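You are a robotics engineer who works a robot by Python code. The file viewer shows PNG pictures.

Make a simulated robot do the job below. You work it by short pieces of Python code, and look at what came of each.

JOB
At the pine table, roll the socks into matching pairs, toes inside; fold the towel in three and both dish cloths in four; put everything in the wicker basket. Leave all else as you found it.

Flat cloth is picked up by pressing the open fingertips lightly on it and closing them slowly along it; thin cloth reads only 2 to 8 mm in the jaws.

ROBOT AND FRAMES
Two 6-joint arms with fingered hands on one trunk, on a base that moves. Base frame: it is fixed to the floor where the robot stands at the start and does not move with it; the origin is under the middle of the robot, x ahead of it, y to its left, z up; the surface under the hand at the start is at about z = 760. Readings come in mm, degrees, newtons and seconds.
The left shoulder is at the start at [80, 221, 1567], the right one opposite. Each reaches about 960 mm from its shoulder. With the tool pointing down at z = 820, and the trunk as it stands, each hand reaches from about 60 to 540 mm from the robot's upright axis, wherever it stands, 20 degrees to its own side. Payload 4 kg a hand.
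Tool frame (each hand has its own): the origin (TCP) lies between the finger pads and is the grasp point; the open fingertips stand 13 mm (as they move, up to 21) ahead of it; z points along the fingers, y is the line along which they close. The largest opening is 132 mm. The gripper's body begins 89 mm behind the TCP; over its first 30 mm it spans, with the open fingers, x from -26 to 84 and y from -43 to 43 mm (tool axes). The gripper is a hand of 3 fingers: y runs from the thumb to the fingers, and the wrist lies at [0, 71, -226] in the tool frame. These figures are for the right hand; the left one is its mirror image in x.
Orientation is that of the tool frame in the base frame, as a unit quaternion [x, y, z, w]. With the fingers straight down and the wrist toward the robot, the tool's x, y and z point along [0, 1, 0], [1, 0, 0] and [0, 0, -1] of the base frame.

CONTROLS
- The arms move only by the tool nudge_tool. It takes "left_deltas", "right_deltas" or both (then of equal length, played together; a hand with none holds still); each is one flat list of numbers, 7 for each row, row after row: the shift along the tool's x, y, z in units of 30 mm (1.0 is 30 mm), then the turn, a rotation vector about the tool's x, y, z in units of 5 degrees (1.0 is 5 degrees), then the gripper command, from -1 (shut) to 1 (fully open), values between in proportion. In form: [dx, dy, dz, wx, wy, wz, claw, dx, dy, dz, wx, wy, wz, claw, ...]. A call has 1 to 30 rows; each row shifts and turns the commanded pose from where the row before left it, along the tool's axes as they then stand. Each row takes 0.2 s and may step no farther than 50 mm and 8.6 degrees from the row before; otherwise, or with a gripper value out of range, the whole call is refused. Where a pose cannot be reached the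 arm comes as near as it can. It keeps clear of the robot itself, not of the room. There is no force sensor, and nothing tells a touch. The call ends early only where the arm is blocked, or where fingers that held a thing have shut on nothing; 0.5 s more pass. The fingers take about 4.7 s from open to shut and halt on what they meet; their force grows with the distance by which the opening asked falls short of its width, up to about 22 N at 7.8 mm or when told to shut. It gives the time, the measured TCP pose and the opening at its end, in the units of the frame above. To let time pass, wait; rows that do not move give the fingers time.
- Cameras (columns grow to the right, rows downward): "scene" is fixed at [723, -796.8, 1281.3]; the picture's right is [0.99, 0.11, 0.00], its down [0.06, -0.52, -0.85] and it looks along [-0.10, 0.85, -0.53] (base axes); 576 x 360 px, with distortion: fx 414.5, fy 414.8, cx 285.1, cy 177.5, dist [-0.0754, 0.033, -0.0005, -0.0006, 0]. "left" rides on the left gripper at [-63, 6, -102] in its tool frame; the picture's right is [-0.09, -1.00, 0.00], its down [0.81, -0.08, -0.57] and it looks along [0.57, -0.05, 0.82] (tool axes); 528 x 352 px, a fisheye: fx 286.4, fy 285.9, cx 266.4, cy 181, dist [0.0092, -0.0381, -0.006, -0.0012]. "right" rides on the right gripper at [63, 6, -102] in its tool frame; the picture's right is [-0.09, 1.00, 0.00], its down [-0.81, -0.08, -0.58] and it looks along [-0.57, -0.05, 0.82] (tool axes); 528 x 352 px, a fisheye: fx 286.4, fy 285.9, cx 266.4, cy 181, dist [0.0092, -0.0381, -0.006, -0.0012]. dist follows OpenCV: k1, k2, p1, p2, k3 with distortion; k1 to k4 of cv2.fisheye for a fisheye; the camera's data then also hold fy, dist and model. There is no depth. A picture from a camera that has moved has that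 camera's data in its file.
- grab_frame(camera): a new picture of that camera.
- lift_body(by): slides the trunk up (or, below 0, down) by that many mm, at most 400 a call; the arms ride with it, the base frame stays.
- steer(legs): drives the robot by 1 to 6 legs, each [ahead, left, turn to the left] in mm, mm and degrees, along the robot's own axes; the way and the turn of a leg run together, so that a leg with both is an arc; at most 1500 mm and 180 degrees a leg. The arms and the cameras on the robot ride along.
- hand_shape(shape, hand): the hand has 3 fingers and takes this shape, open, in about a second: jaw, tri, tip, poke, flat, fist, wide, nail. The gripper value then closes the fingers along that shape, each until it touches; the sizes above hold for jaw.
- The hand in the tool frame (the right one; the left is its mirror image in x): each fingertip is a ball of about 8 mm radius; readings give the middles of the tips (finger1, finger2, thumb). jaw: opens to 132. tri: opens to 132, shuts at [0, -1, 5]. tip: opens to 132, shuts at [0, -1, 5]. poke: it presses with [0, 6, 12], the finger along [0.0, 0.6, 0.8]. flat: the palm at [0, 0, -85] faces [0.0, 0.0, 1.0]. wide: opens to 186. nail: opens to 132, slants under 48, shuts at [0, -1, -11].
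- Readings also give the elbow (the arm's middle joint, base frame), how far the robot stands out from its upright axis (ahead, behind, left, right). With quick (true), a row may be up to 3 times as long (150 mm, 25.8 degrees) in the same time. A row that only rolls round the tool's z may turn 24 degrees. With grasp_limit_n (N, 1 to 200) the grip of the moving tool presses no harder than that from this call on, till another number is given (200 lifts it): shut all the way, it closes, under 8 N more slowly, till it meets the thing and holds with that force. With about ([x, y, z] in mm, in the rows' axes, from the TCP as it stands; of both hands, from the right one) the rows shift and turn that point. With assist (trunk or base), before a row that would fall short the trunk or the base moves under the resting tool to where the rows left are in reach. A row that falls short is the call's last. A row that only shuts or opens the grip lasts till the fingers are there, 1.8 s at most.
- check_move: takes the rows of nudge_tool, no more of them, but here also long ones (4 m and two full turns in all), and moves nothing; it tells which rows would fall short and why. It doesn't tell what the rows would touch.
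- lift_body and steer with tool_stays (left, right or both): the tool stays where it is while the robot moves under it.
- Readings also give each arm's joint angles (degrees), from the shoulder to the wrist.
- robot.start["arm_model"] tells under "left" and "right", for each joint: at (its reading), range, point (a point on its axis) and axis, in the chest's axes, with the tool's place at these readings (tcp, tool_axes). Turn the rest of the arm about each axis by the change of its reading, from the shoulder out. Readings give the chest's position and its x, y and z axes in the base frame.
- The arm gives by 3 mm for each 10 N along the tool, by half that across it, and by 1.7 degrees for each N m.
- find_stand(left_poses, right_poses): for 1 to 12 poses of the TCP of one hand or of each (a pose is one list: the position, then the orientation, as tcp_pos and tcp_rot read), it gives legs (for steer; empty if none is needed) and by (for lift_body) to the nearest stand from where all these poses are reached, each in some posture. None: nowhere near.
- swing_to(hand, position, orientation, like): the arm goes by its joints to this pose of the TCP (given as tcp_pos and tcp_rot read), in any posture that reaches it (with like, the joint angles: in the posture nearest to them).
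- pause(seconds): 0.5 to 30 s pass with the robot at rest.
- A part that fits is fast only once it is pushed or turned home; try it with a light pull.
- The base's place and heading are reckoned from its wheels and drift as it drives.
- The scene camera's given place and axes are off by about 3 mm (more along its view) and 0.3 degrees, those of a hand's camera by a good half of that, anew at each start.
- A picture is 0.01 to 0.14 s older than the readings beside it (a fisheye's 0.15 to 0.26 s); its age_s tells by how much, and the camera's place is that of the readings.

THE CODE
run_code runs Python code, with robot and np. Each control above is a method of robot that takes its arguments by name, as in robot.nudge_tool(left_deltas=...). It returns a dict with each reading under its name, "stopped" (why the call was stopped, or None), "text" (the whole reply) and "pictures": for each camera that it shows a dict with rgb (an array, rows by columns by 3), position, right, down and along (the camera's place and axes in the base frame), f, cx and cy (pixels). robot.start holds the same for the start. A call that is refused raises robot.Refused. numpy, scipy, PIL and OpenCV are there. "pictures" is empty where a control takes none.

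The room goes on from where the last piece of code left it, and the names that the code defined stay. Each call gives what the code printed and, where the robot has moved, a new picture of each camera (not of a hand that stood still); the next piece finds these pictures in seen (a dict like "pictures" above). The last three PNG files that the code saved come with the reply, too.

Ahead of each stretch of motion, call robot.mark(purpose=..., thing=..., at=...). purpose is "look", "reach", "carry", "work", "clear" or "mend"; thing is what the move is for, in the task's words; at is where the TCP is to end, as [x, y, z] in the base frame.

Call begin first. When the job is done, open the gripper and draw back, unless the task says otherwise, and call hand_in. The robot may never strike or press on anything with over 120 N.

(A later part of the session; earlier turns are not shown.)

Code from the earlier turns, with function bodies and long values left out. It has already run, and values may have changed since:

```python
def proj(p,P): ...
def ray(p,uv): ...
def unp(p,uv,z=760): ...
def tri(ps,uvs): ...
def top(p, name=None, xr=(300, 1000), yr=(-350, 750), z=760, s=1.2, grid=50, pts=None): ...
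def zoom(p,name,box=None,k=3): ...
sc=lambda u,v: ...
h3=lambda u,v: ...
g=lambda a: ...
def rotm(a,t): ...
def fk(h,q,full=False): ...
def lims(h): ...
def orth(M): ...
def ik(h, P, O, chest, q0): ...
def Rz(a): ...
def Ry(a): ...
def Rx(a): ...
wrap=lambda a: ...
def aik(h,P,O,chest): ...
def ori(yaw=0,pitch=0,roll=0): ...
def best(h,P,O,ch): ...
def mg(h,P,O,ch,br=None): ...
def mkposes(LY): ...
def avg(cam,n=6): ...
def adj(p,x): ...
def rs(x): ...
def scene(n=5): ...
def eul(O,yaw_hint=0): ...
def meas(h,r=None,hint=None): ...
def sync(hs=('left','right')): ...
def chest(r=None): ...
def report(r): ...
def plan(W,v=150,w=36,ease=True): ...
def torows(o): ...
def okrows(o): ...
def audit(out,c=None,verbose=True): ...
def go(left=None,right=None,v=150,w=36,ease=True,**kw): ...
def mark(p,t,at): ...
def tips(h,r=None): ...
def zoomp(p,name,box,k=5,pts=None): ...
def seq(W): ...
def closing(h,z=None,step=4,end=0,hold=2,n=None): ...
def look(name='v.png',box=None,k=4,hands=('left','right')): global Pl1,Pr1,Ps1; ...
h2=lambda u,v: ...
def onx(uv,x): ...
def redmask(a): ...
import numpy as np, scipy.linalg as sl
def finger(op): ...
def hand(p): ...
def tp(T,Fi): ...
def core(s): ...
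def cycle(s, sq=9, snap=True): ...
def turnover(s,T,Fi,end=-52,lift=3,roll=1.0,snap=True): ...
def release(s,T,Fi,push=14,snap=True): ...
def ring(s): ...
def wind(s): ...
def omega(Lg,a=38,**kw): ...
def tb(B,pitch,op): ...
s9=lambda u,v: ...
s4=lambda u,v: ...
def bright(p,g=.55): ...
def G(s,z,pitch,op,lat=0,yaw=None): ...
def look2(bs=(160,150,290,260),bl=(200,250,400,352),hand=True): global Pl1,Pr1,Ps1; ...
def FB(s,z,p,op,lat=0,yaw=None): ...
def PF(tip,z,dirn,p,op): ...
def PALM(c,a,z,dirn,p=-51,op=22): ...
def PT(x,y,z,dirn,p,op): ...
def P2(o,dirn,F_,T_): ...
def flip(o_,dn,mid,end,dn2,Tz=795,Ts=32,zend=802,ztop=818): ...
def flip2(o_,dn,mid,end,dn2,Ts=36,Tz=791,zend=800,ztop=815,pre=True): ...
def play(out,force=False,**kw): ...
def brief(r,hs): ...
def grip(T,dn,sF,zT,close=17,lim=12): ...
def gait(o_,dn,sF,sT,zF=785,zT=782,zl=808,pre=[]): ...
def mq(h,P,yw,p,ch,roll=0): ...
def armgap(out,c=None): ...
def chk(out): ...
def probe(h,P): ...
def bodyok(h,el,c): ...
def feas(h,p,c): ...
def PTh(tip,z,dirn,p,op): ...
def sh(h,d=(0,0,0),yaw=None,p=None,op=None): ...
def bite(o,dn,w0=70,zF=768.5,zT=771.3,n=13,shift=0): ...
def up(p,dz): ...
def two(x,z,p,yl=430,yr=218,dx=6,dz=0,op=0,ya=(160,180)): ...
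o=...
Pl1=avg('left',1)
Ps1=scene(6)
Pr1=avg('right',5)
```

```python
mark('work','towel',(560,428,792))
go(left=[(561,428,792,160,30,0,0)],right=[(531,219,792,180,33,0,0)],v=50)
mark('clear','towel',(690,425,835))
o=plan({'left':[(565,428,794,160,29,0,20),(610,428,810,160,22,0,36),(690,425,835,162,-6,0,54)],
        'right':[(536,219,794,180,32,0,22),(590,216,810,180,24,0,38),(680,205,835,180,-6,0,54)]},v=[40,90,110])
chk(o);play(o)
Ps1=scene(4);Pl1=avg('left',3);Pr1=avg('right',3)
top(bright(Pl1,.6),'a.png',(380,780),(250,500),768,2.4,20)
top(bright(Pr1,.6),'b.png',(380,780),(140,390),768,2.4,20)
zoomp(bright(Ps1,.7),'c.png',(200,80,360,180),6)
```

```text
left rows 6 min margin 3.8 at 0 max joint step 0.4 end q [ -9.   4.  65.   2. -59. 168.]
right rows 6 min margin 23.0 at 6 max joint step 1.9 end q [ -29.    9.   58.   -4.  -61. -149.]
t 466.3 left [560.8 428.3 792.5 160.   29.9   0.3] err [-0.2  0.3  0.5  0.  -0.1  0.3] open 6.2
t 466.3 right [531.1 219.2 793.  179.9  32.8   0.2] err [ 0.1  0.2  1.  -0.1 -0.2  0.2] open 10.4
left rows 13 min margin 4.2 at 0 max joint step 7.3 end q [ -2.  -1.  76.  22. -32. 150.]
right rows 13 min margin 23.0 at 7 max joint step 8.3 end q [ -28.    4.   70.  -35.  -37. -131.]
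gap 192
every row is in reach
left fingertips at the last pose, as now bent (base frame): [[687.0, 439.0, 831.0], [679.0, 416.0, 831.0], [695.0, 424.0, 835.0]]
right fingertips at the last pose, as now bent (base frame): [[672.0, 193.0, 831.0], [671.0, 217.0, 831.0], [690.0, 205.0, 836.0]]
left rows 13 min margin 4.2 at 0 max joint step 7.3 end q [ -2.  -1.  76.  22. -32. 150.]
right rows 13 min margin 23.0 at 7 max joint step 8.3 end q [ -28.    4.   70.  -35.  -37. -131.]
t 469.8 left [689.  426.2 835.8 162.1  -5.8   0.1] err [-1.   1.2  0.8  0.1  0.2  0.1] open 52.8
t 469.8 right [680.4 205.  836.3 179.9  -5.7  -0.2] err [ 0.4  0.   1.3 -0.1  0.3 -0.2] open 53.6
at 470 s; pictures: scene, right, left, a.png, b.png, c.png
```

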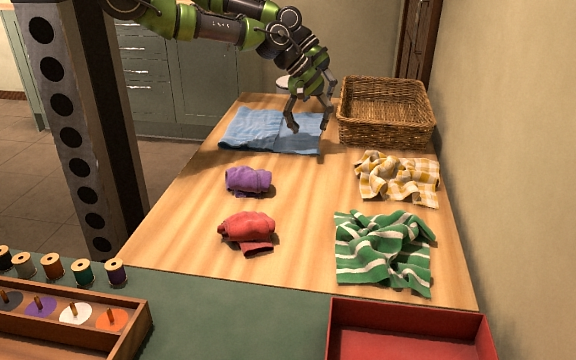

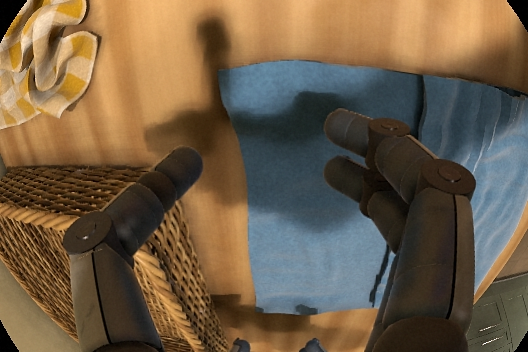

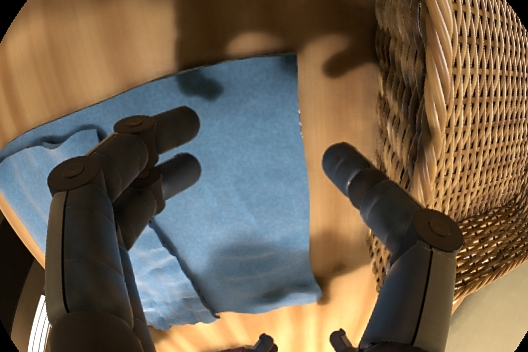

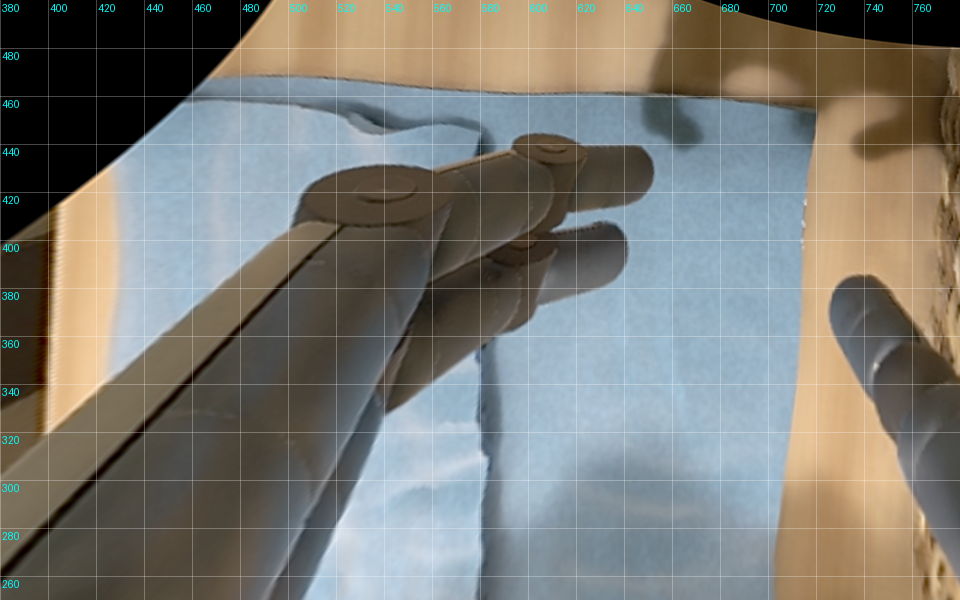

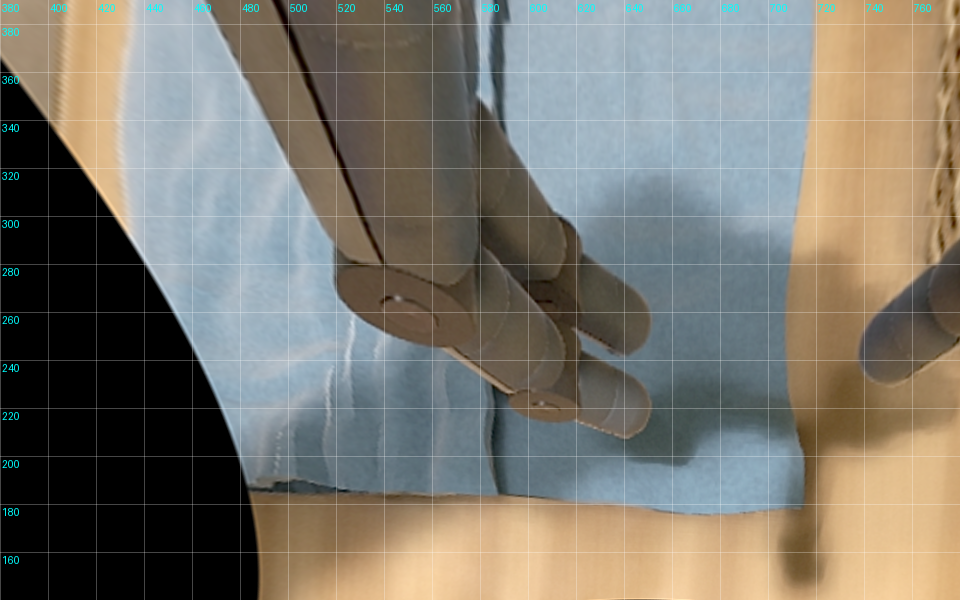

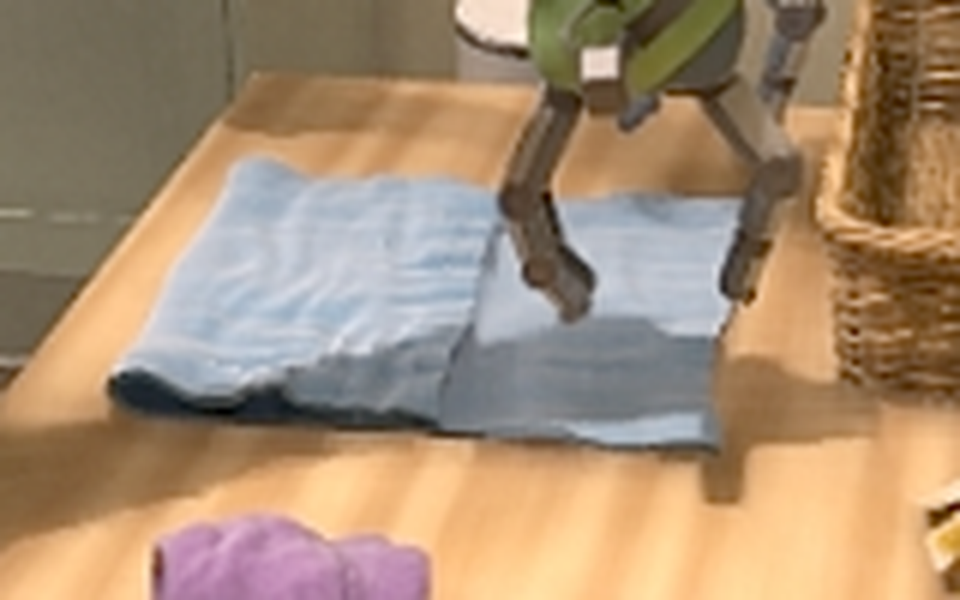

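```python
def ony(p,uv,y):
    d=ray(p,[uv])[0];o_=np.array(p['position']);return (o_+d*(y-o_[1])/d[1]).round(1)
for uv in[(333.3,109),(325.5,125),(322.8,129),(283,112.5)]: print(uv,ony(Ps1,uv,205)-meas('right')[:3])
print(unp(Pl1,[(424,20),(427,100),(418,190)],846))
print(unp(Pl1,[(378,60),(378,130)],762))
zoomp(bright(Ps1,.7),'c.png',(270,70,350,140),12)
```

```text
(333.3, 109) [60.2  0.  44. ]
(325.5, 125) [42.6  0.  -1.6]
(322.8, 129) [ 36.1   0.  -13.4]
(283, 112.5) [-69.4   0.   28.1]
[[757.6 477.  846. ]
 [757.9 444.4 846. ]
 [757.3 397.8 846. ]]
[[775.9 438.4 762. ]
 [773.1 384.9 762. ]]
at 470 s; pictures: c.png
```

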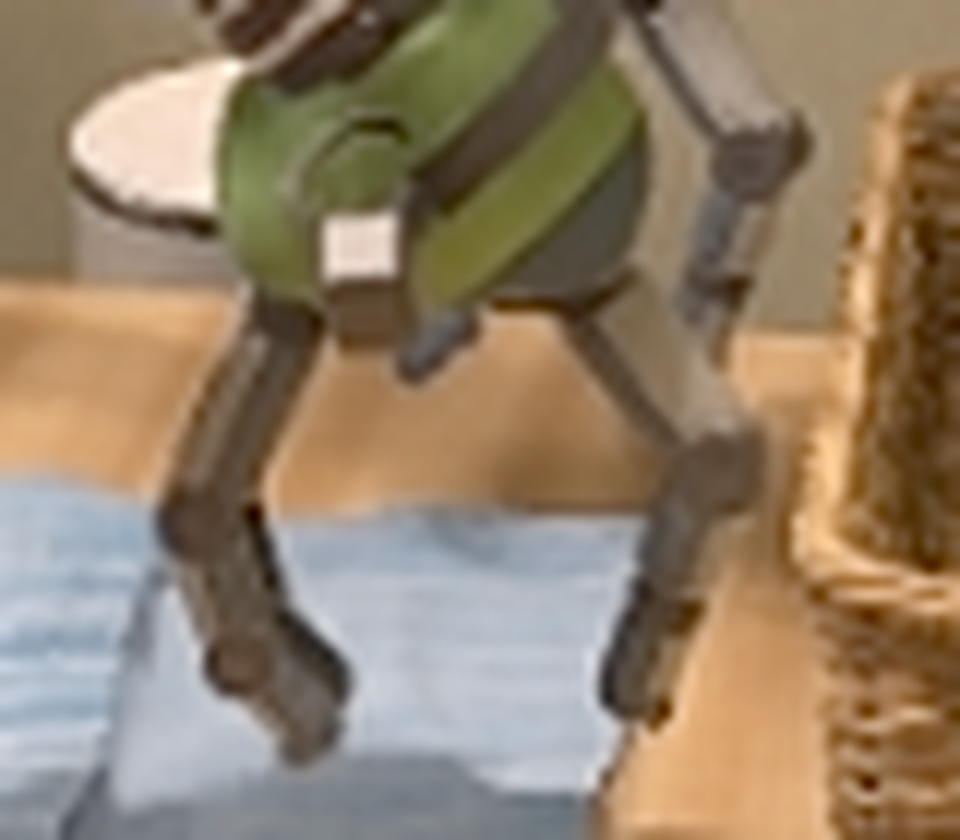

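```python
BL=bite((683,428),-15,64,zF=772.2,zT=771.5,n=12);BR=bite((679,206),0,64,zF=772.2,zT=771.5,n=12)
mark('reach','towel',BL[0])
go(left=[up(BL[0],22),BL[0]],right=[up(BR[0],22),BR[0]],v=[70,50])
mark('work','towel',BL[-1])
play(seq({'left':BL[1:]+[BL[-1]]*2,'right':BR[1:]+[BR[-1]]*2}))
Pl1=avg('left',2);Pr1=avg('right',2)
zoomp(bright(Pl1,.6),'a.png',(120,30,420,270),3);zoomp(bright(Pr1,.6),'b.png',(120,30,420,270),3)
```

```text
left rows 6 min margin 13.5 at 3 max joint step 4.3 end q [ -4.   6.  58.  17. -27. 156.]
right rows 6 min margin 37.8 at 2 max joint step 4.9 end q [ -26.   12.   50.  -34.  -30. -129.]
t 471.5 left [682.6 428.5 777.8 165.    0.7  -0.1] err [-0.5  0.5  1.2  0.   0.  -0.1] open 48.6
t 471.5 right [679.5 206.1 777.7 179.9   0.7   0.1] err [ 0.4  0.1  1.1 -0.1  0.1  0.1] open 48.4
left rows 14 min margin 15.5 at 12 max joint step 0.2 end q [ -4.   6.  58.  16. -27. 156.]
right rows 14 min margin 37.3 at 12 max joint step 0.2 end q [ -26.   13.   49.  -33.  -31. -130.]
t 475.5 left [681.9 428.9 777.2 165.    1.2   0.2] err [-1.2  0.9  0.6  0.  -0.1  0.2] open 0.0
t 475.5 right [679.3 205.6 777.6 179.8   1.3   0.2] err [ 0.2 -0.4  1.  -0.2 -0.   0.2] open 12.0
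at 476 s; pictures: scene, right, left, a.png, b.png
```

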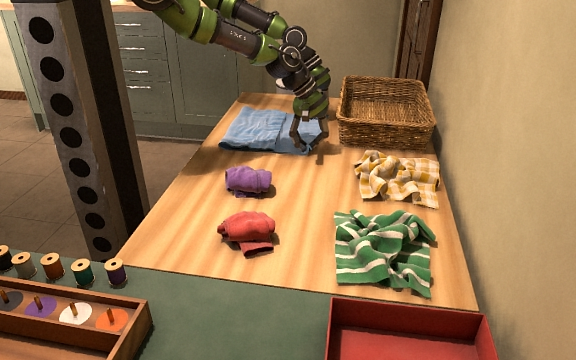

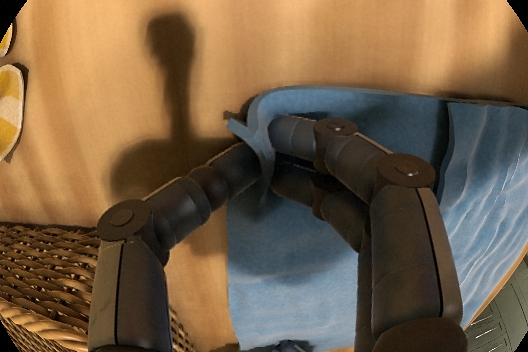

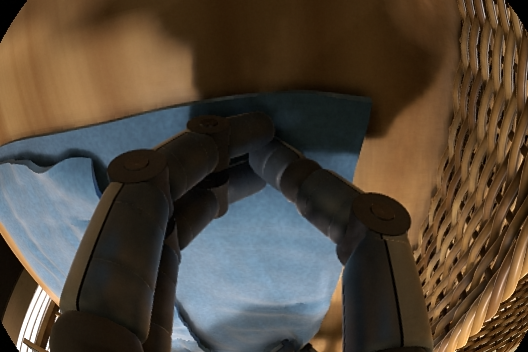

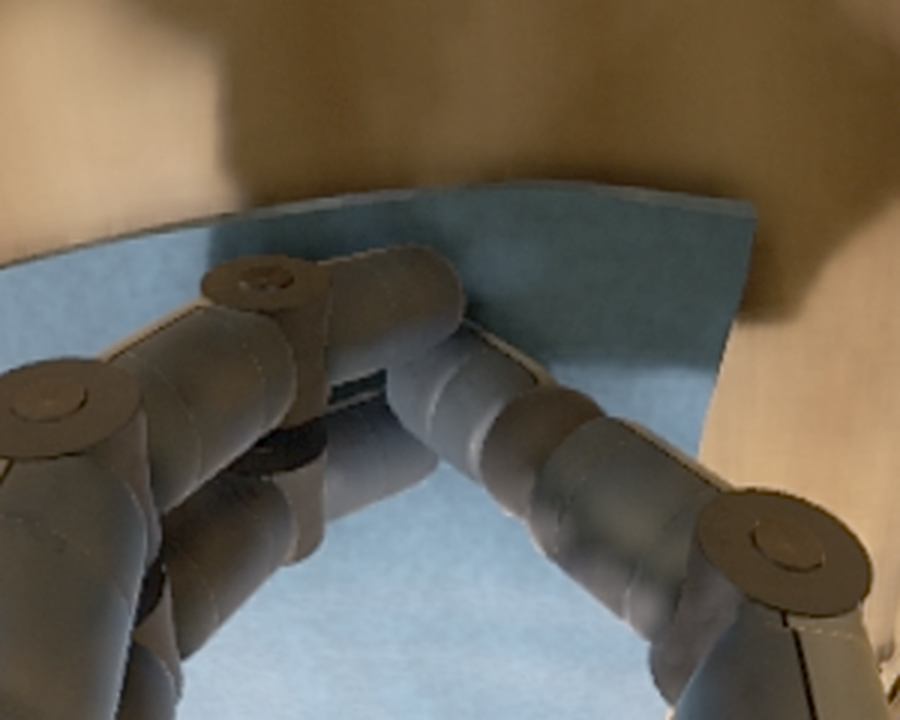

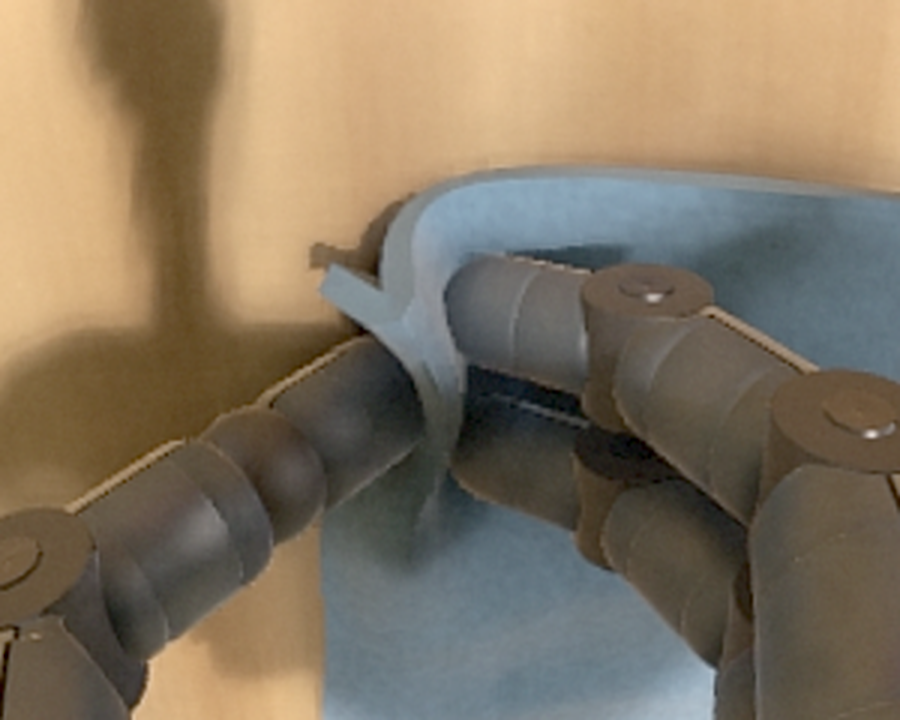

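```python
BL=bite((694.5,428),-15,62,zF=771.8,zT=768.0,n=12)
mark('mend','towel',BL[0])
go(left=[sh('left',(3,0,7),op=12),up(BL[0],8),BL[0]],v=40)
play(seq({'left':BL[1:]+[BL[-1]]*2}))
Pl1=avg('left',2)
zoomp(bright(Pl1,.6),'a.png',(120,30,420,270),3)
```

```text
left rows 11 min margin 13.2 at 9 max joint step 1.8 end q [ -4.  10.  53.  15. -28. 158.]
t 478.4 left [695.4 428.1 777.7 165.    3.1   0.1] err [ 0.6  0.2  3.   0.  -0.4  0.1] open 44.7
left rows 14 min margin 11.4 at 10 max joint step 0.7 end q [ -4.  13.  50.  12. -31. 161.]
t 481.7 left [693.8 428.7 776.1 164.9   7.2  -0.2] err [-1.3  0.9  1.4 -0.1  0.  -0.2] open 11.4
at 482 s; pictures: scene, left, a.png
```

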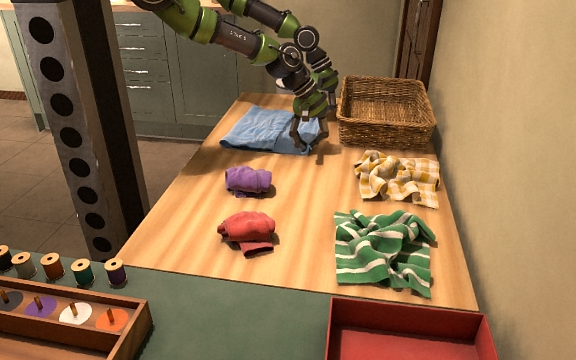

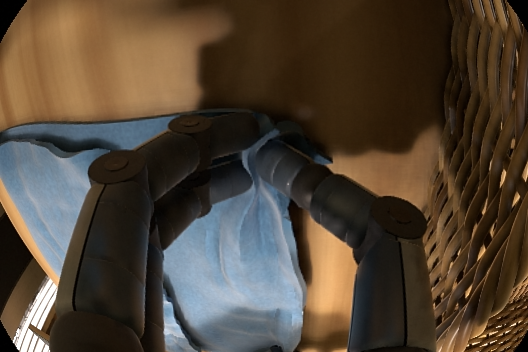

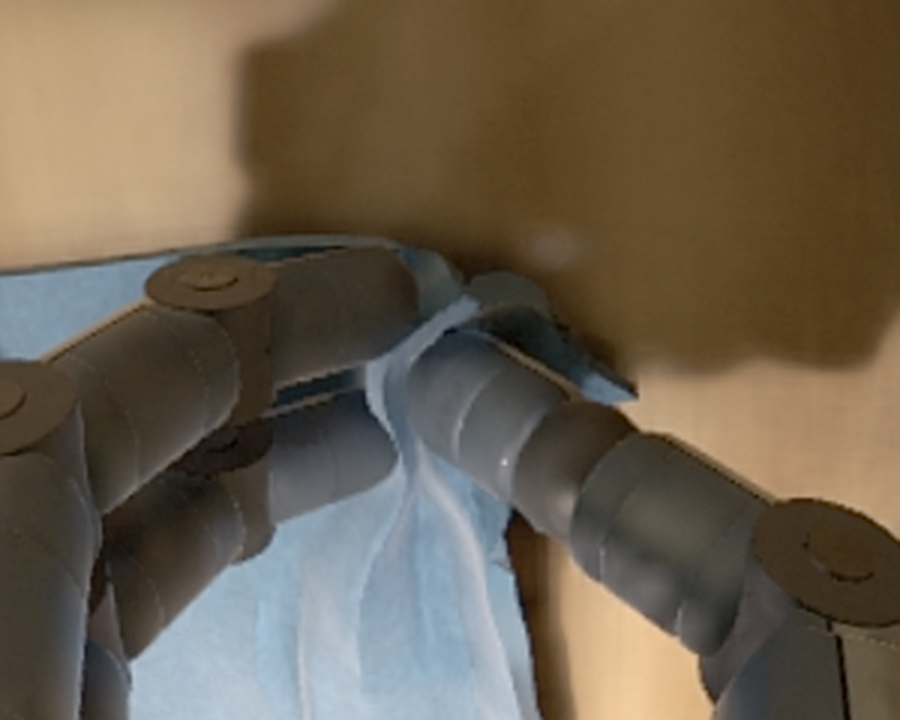

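```python
Ps1=scene(6);Pl1=avg('left',4);Pr1=avg('right',4)
top(bright(Pl1,.6),'a.png',(380,780),(250,500),768,2.4,20)
top(bright(Pr1,.6),'b.png',(380,780),(140,390),768,2.4,20)
top(bright(Ps1,.7),'c.png',(380,780),(100,520),768,2.2,50)
```

```text
at 482 s; pictures: a.png, b.png, c.png
```

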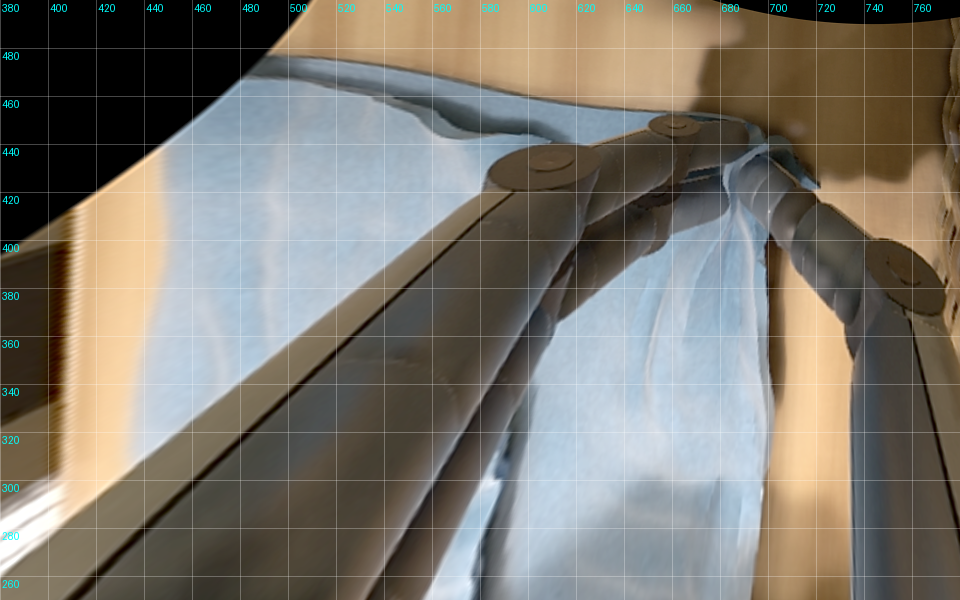

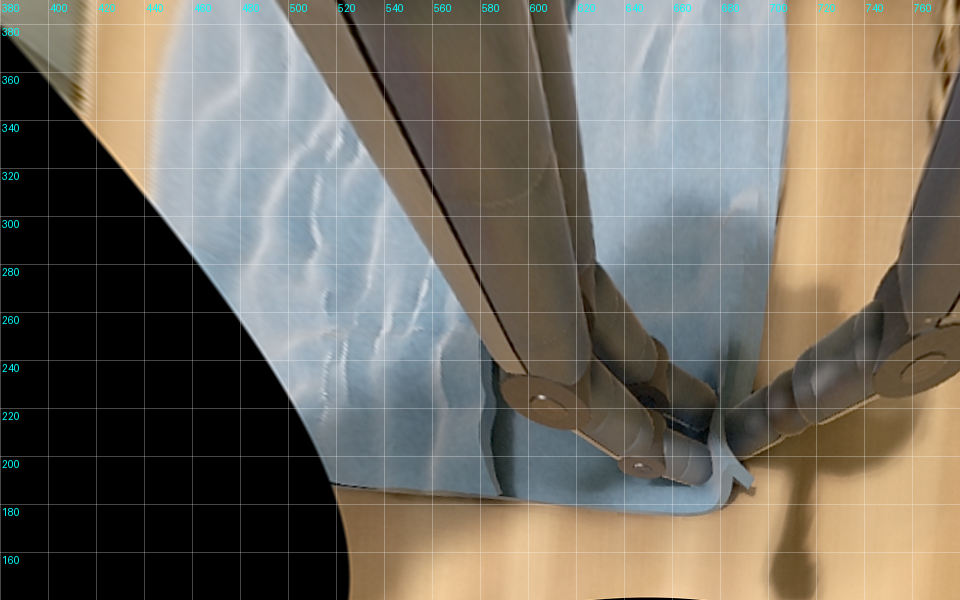

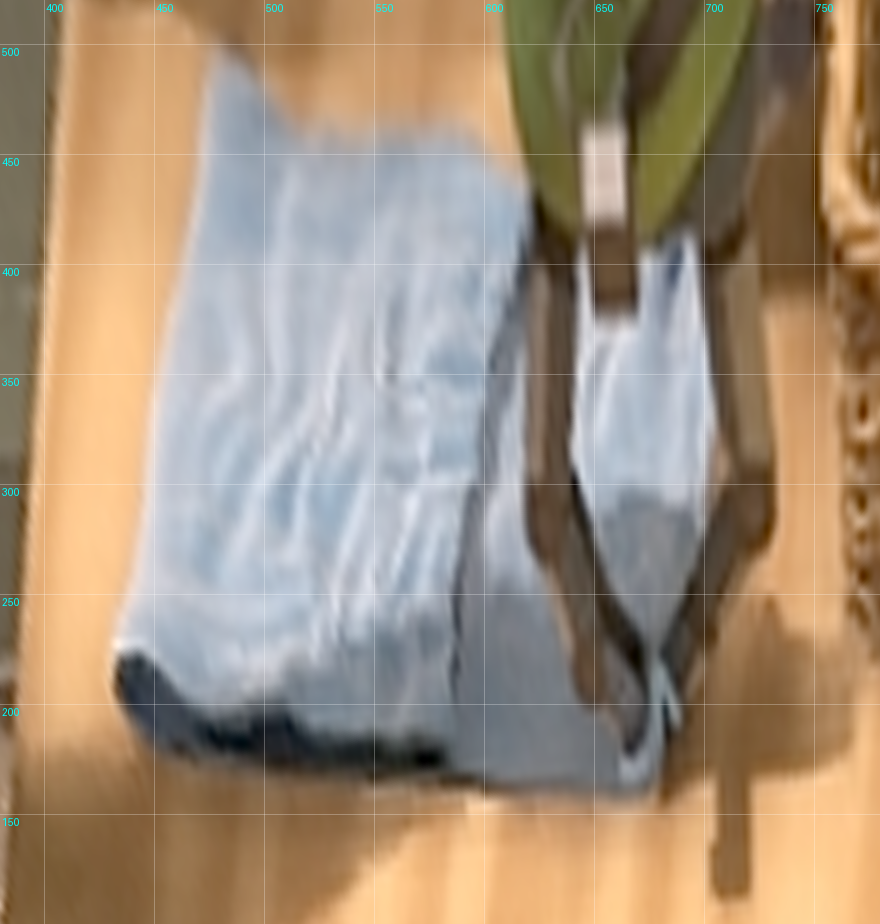

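```python
o=plan({'left':[(674,430,815,165,2,0,0),(612,435,840,165,-10,0,0),(560,439,824,165,-22,0,0),(533,441,798,165,-28,0,0)],
        'right':[(656,209,820,180,-2,0,0),(585,215,849,180,-12,0,0),(521,219,828,180,-22,0,0),(491,221,798,180,-28,0,0)]},v=[70,90,90,60])
chk(o)
print(feas('left',(490,444,815,165,-20,0),chest()),feas('left',(475,444,835,165,-10,0),chest()))
mark('work','towel',(533,441,798))
play(o)
Ps1=scene(4);Pl1=avg('left',3);Pr1=avg('right',3)
top(bright(Pl1,.6),'a.png',(380,700),(280,500),775,3,20)
top(bright(Pr1,.6),'b.png',(380,700),(150,370),775,3,20)
zoomp(bright(Ps1,.7),'c.png',(200,80,320,170),8)
```

```text
left rows 17 min margin 10.7 at 2 max joint step 20.2 end q [  8. -26.  79. 120. -25.  49.]
right rows 17 min margin 37.3 at 0 max joint step 8.7 end q [-69. -15.  72. -81. -61. -64.]
gap 226
every row is in reach
left fingertips at the last pose, as now bent (base frame): [[529.0, 454.0, 792.0], [523.0, 431.0, 790.0], [537.0, 440.0, 801.0]]
right fingertips at the last pose, as now bent (base frame): [[484.0, 208.0, 791.0], [485.0, 232.0, 792.0], [500.0, 220.0, 802.0]]
(34, 10) (33, 25)
left rows 17 min margin 10.7 at 2 max joint step 20.2 end q [  8. -26.  79. 120. -25.  49.]
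right rows 17 min margin 37.3 at 0 max joint step 8.7 end q [-69. -15.  72. -81. -61. -64.]
t 485.7 left [531.7 441.3 799.  165.4 -28.1   0. ] err [-1.3  0.3  1.   0.4 -0.1  0. ] open 8.6
t 485.7 right [491.2 220.3 799.2 179.9 -27.7  -0.2] err [ 0.2 -0.7  1.2 -0.1  0.3 -0.2] open 11.7
at 486 s; pictures: scene, right, left, a.png, b.png, c.png
```

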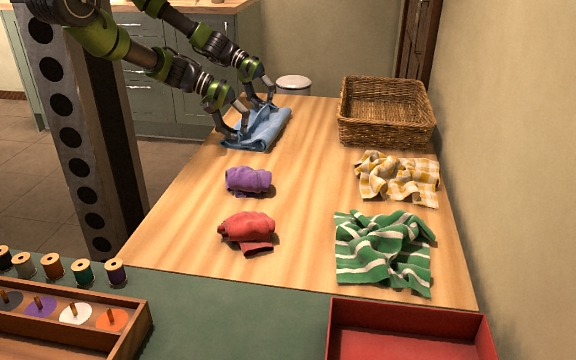

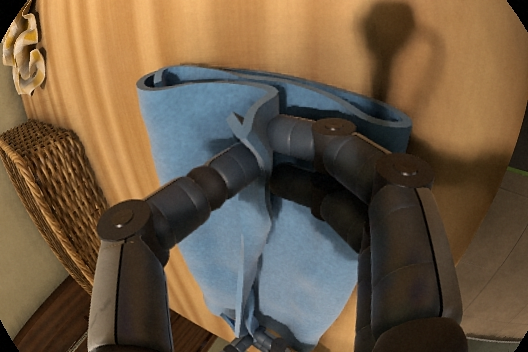

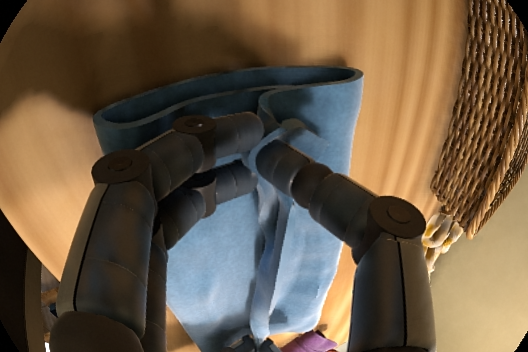

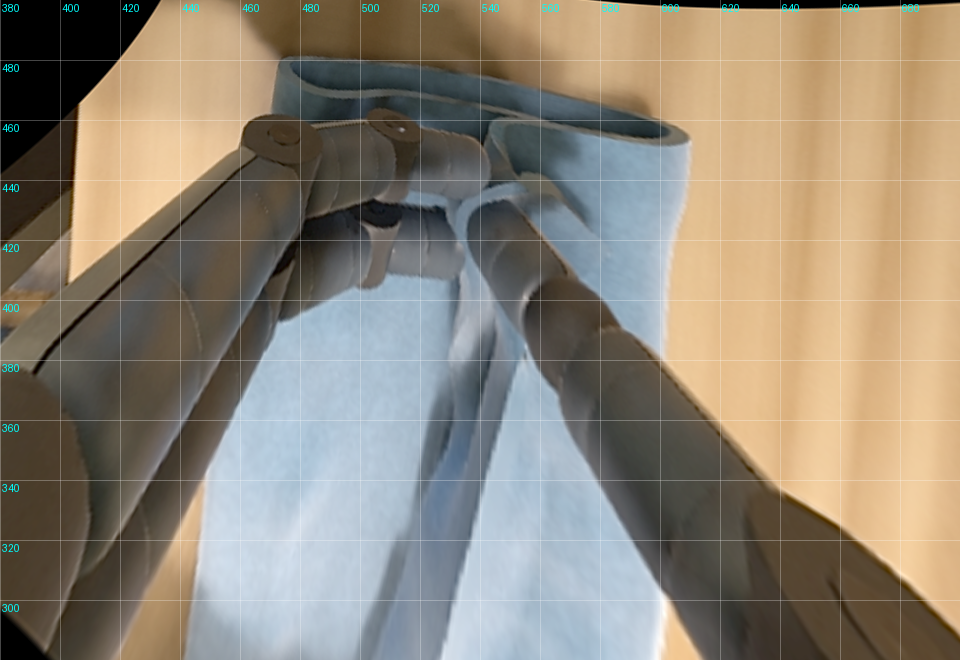

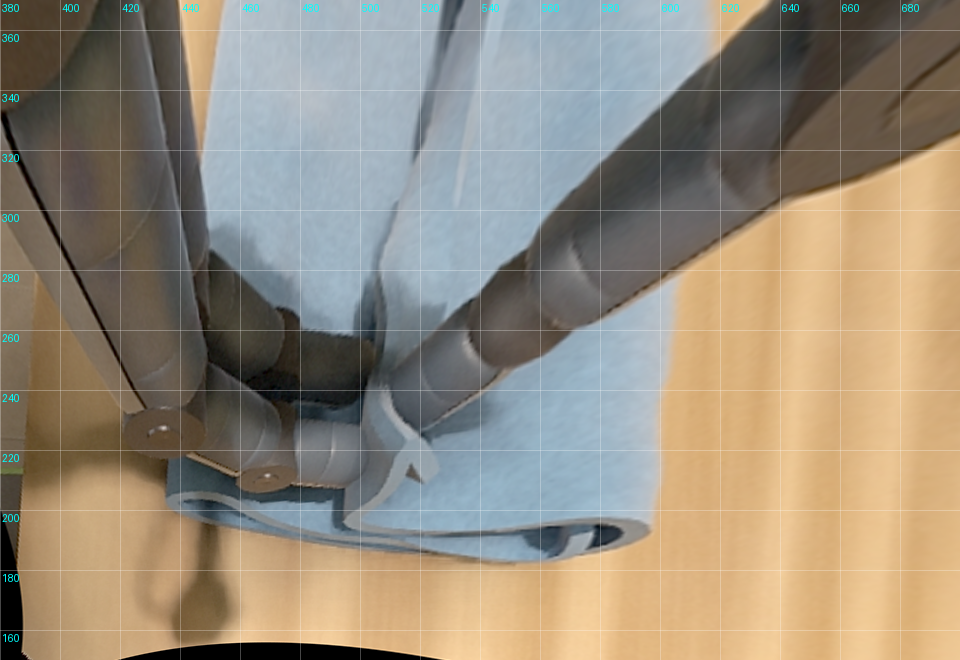

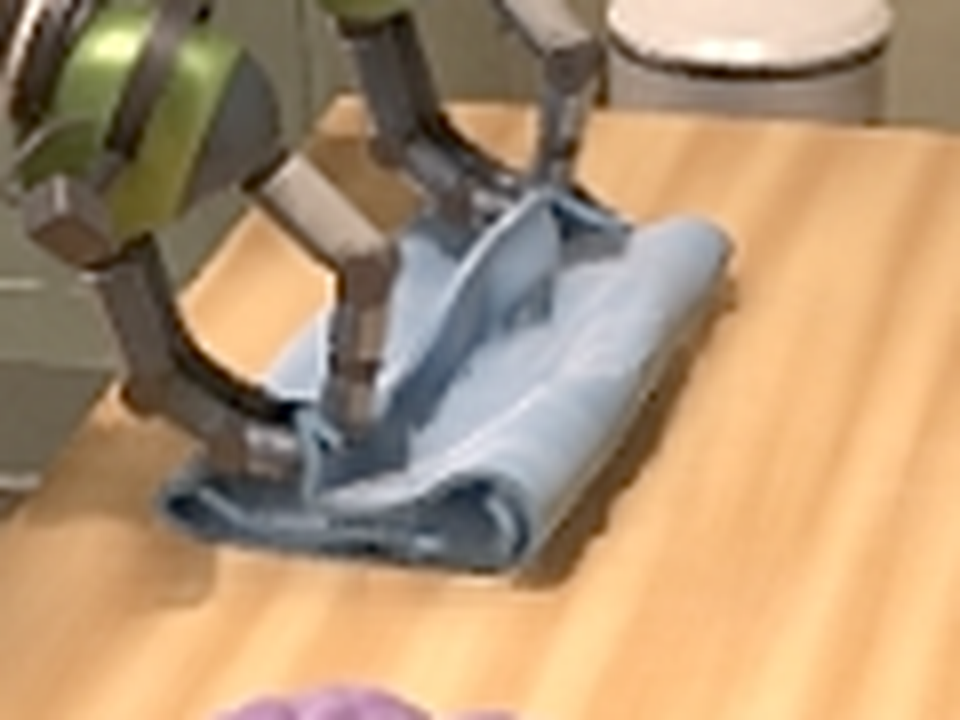

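```python
o=plan({'left':[(505,443,803,165,-26,0,0)],'right':[(466,223,803,180,-26,0,0)]},v=40)
chk(o)
mark('work','towel',(505,443,803))
play(o)
Ps1=scene(4);Pl1=avg('left',3);Pr1=avg('right',3)
top(bright(Pl1,.6),'a.png',(380,700),(280,500),775,3,20)
top(bright(Pr1,.6),'b.png',(380,700),(150,370),775,3,20)
zoomp(bright(Ps1,.7),'c.png',(200,80,320,170),8)
```

```text
left rows 5 min margin 36.7 at 5 max joint step 1.8 end q [ 10. -29.  83. 113. -25.  55.]
right rows 5 min margin 33.3 at 5 max joint step 1.3 end q [-74. -16.  76. -76. -65. -66.]
gap 236
every row is in reach
left fingertips at the last pose, as now bent (base frame): [[502.0, 456.0, 797.0], [496.0, 433.0, 796.0], [511.0, 441.0, 806.0]]
right fingertips at the last pose, as now bent (base frame): [[459.0, 210.0, 797.0], [460.0, 234.0, 797.0], [475.0, 222.0, 807.0]]
left rows 5 min margin 36.7 at 5 max joint step 1.8 end q [ 10. -29.  83. 113. -25.  55.]
right rows 5 min margin 33.3 at 5 max joint step 1.3 end q [-74. -16.  76. -76. -65. -66.]
t 487.9 left [503.4 442.8 803.9 165.2 -26.3  -0. ] err [-1.6 -0.2  0.9  0.2 -0.3 -0. ] open 8.6
t 487.9 right [466.7 222.8 803.7 179.8 -26.   -0. ] err [ 0.7 -0.2  0.7 -0.2  0.  -0. ] open 11.7
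at 488 s; pictures: scene, right, left, a.png, b.png, c.png
```

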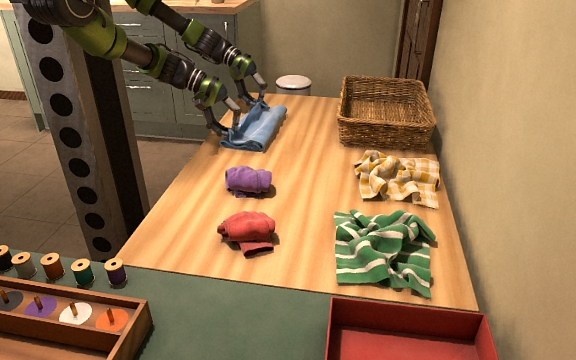

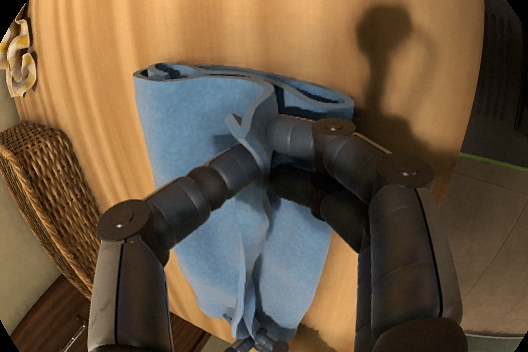

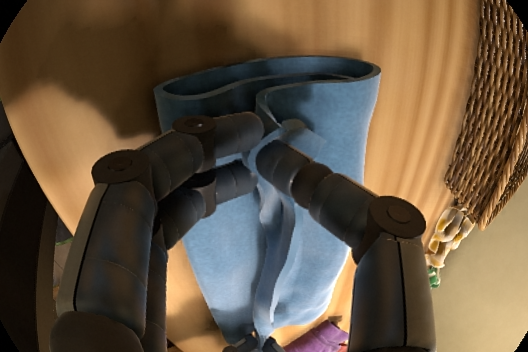

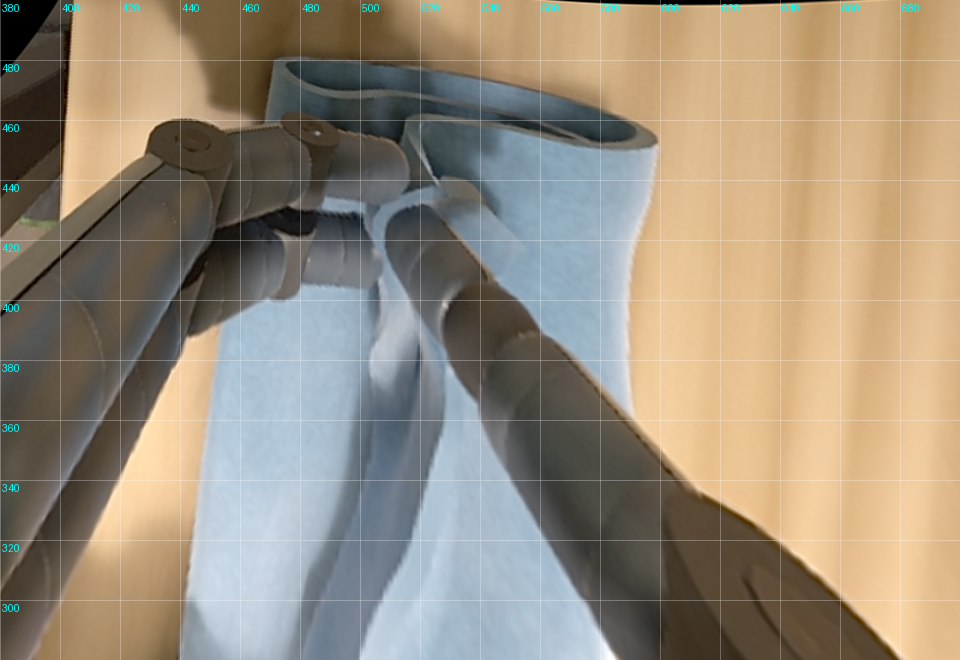

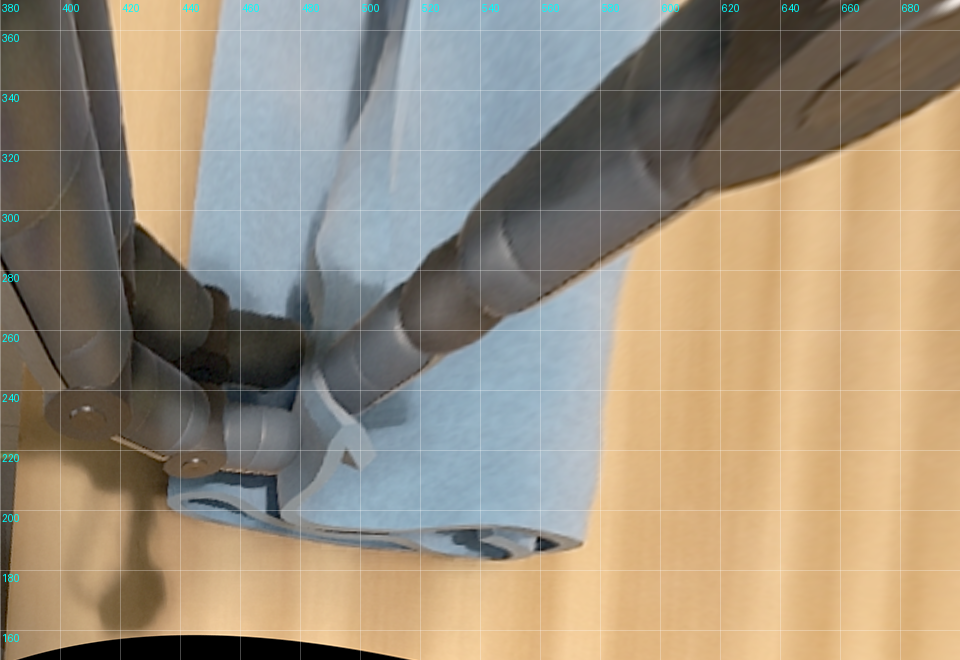

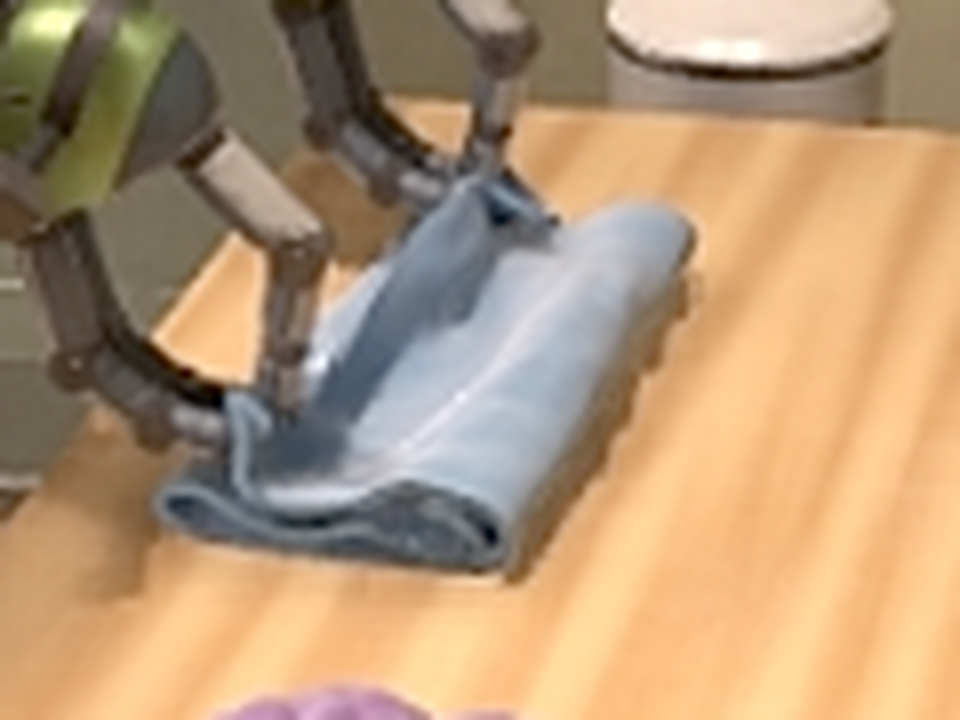

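```python
mark('mend','towel',(532,441,800))
go(left=[(533,441,800,165,-30,0,0)],right=[(491,221,800,180,-30,0,0)],v=35)
Ps1=scene(4);Pl1=avg('left',3);Pr1=avg('right',3)
top(bright(Pl1,.6),'a.png',(380,700),(280,500),775,3,20)
top(bright(Pr1,.6),'b.png',(380,700),(150,370),775,3,20)
zoomp(bright(Ps1,.7),'c.png',(200,80,320,170),8)
```

```text
left rows 6 min margin 36.8 at 0 max joint step 2.2 end q [  9. -26.  78. 123. -28.  45.]
right rows 6 min margin 33.3 at 0 max joint step 1.4 end q [-70. -14.  71. -83. -63. -62.]
t 489.6 left [531.6 441.  800.9 165.1 -30.   -0. ] err [-1.4  0.   0.9  0.1  0.  -0. ] open 8.6
t 489.6 right [491.8 220.8 800.9 179.9 -30.1   0.1] err [ 0.8 -0.2  0.9 -0.1 -0.1  0.1] open 11.7
at 490 s; pictures: scene, right, left, a.png, b.png, c.png
```

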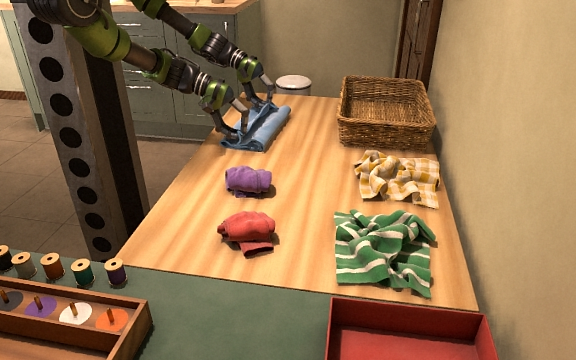

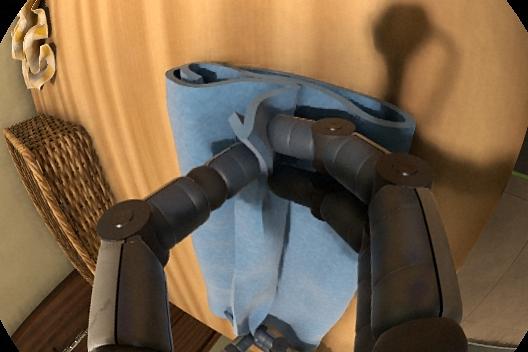

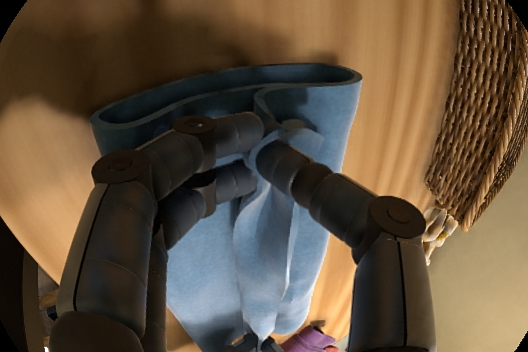

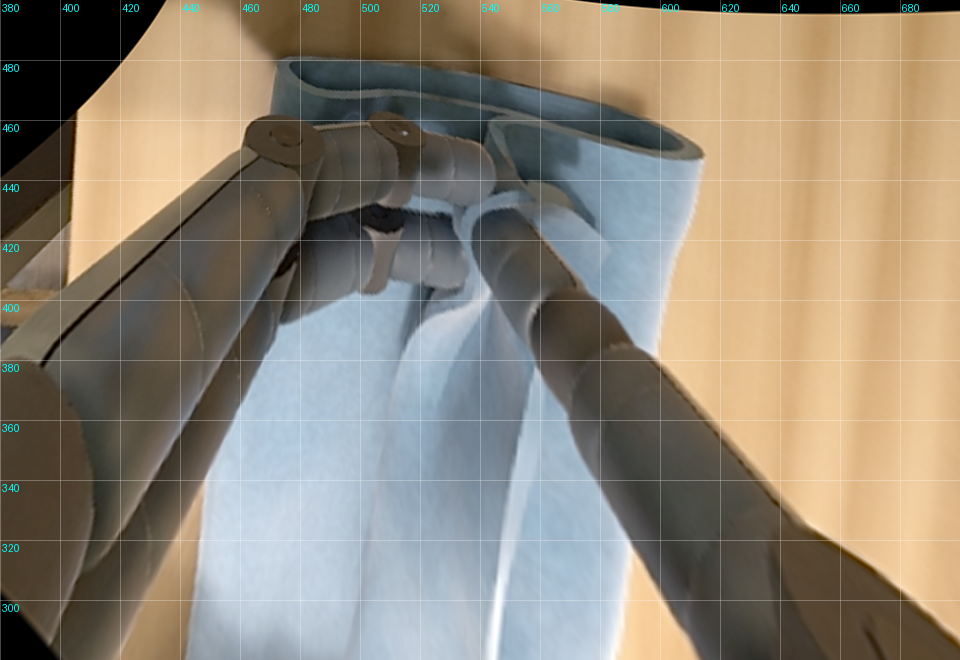

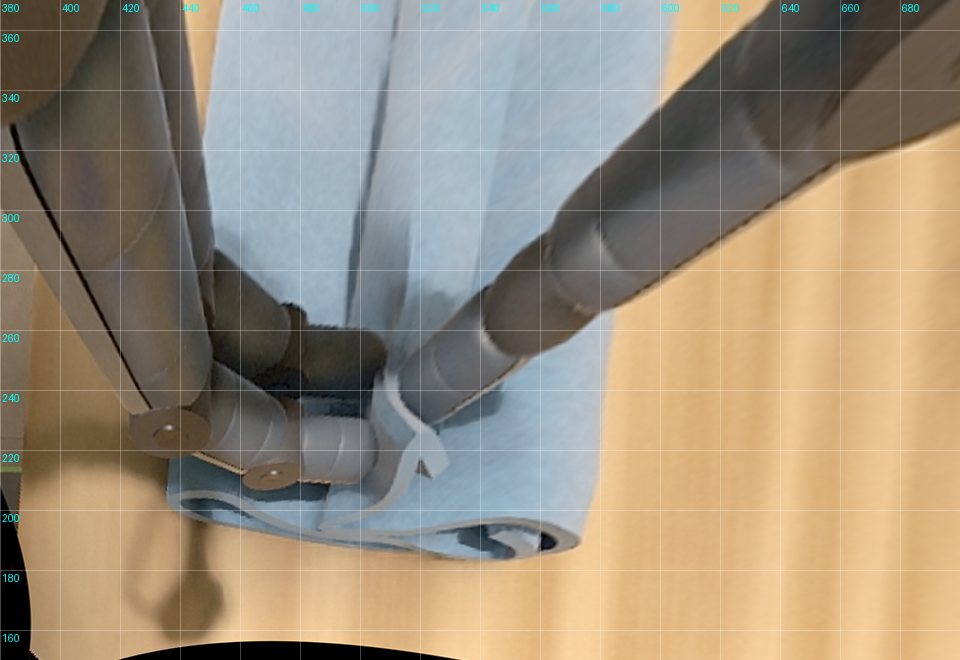

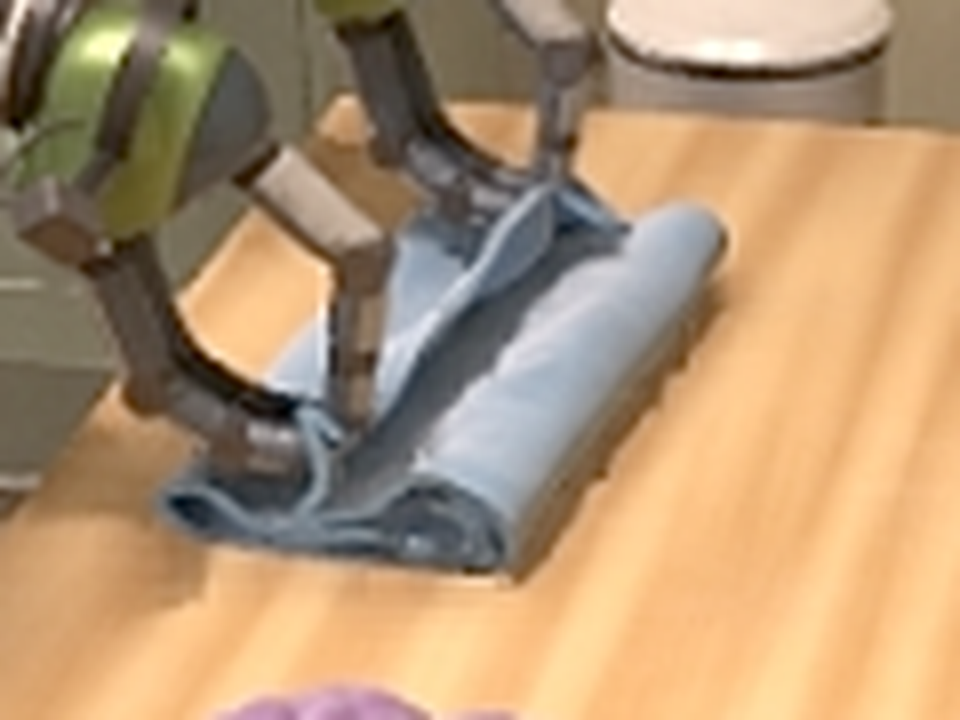

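```python
o=plan({'left':[(560,439,826,165,-24,0,0),(615,435,843,165,-14,0,0),(682,430,815,165,-4,0,0)],
        'right':[(521,219,830,180,-24,0,0),(588,215,850,180,-14,0,0),(664,209,818,180,-5,0,0)]},v=[70,90,70])
mark('mend','towel',(682,430,815))
play(o)
Ps1=scene(4);Pl1=avg('left',3);Pr1=avg('right',3)
top(bright(Pl1,.6),'a.png',(400,740),(280,500),768,3,20)
top(bright(Pr1,.6),'b.png',(400,740),(150,370),768,3,20)
zoomp(bright(Ps1,.7),'c.png',(210,80,330,170),8)
```

```text
left rows 14 min margin 17.2 at 14 max joint step 20.2 end q [ -3.   0.  71.  18. -29. 155.]
right rows 14 min margin 37.0 at 0 max joint step 8.7 end q [ -29.    4.   68.  -36.  -36. -127.]
t 492.9 left [681.1 430.5 815.1 165.   -3.9  -0. ] err [-0.9  0.5  0.1 -0.   0.1 -0. ] open 8.3
t 492.9 right [664.9 208.4 818.3 179.9  -4.9  -0.1] err [ 0.9 -0.6  0.3 -0.1  0.1 -0.1] open 11.2
at 493 s; pictures: scene, right, left, a.png, b.png, c.png
```

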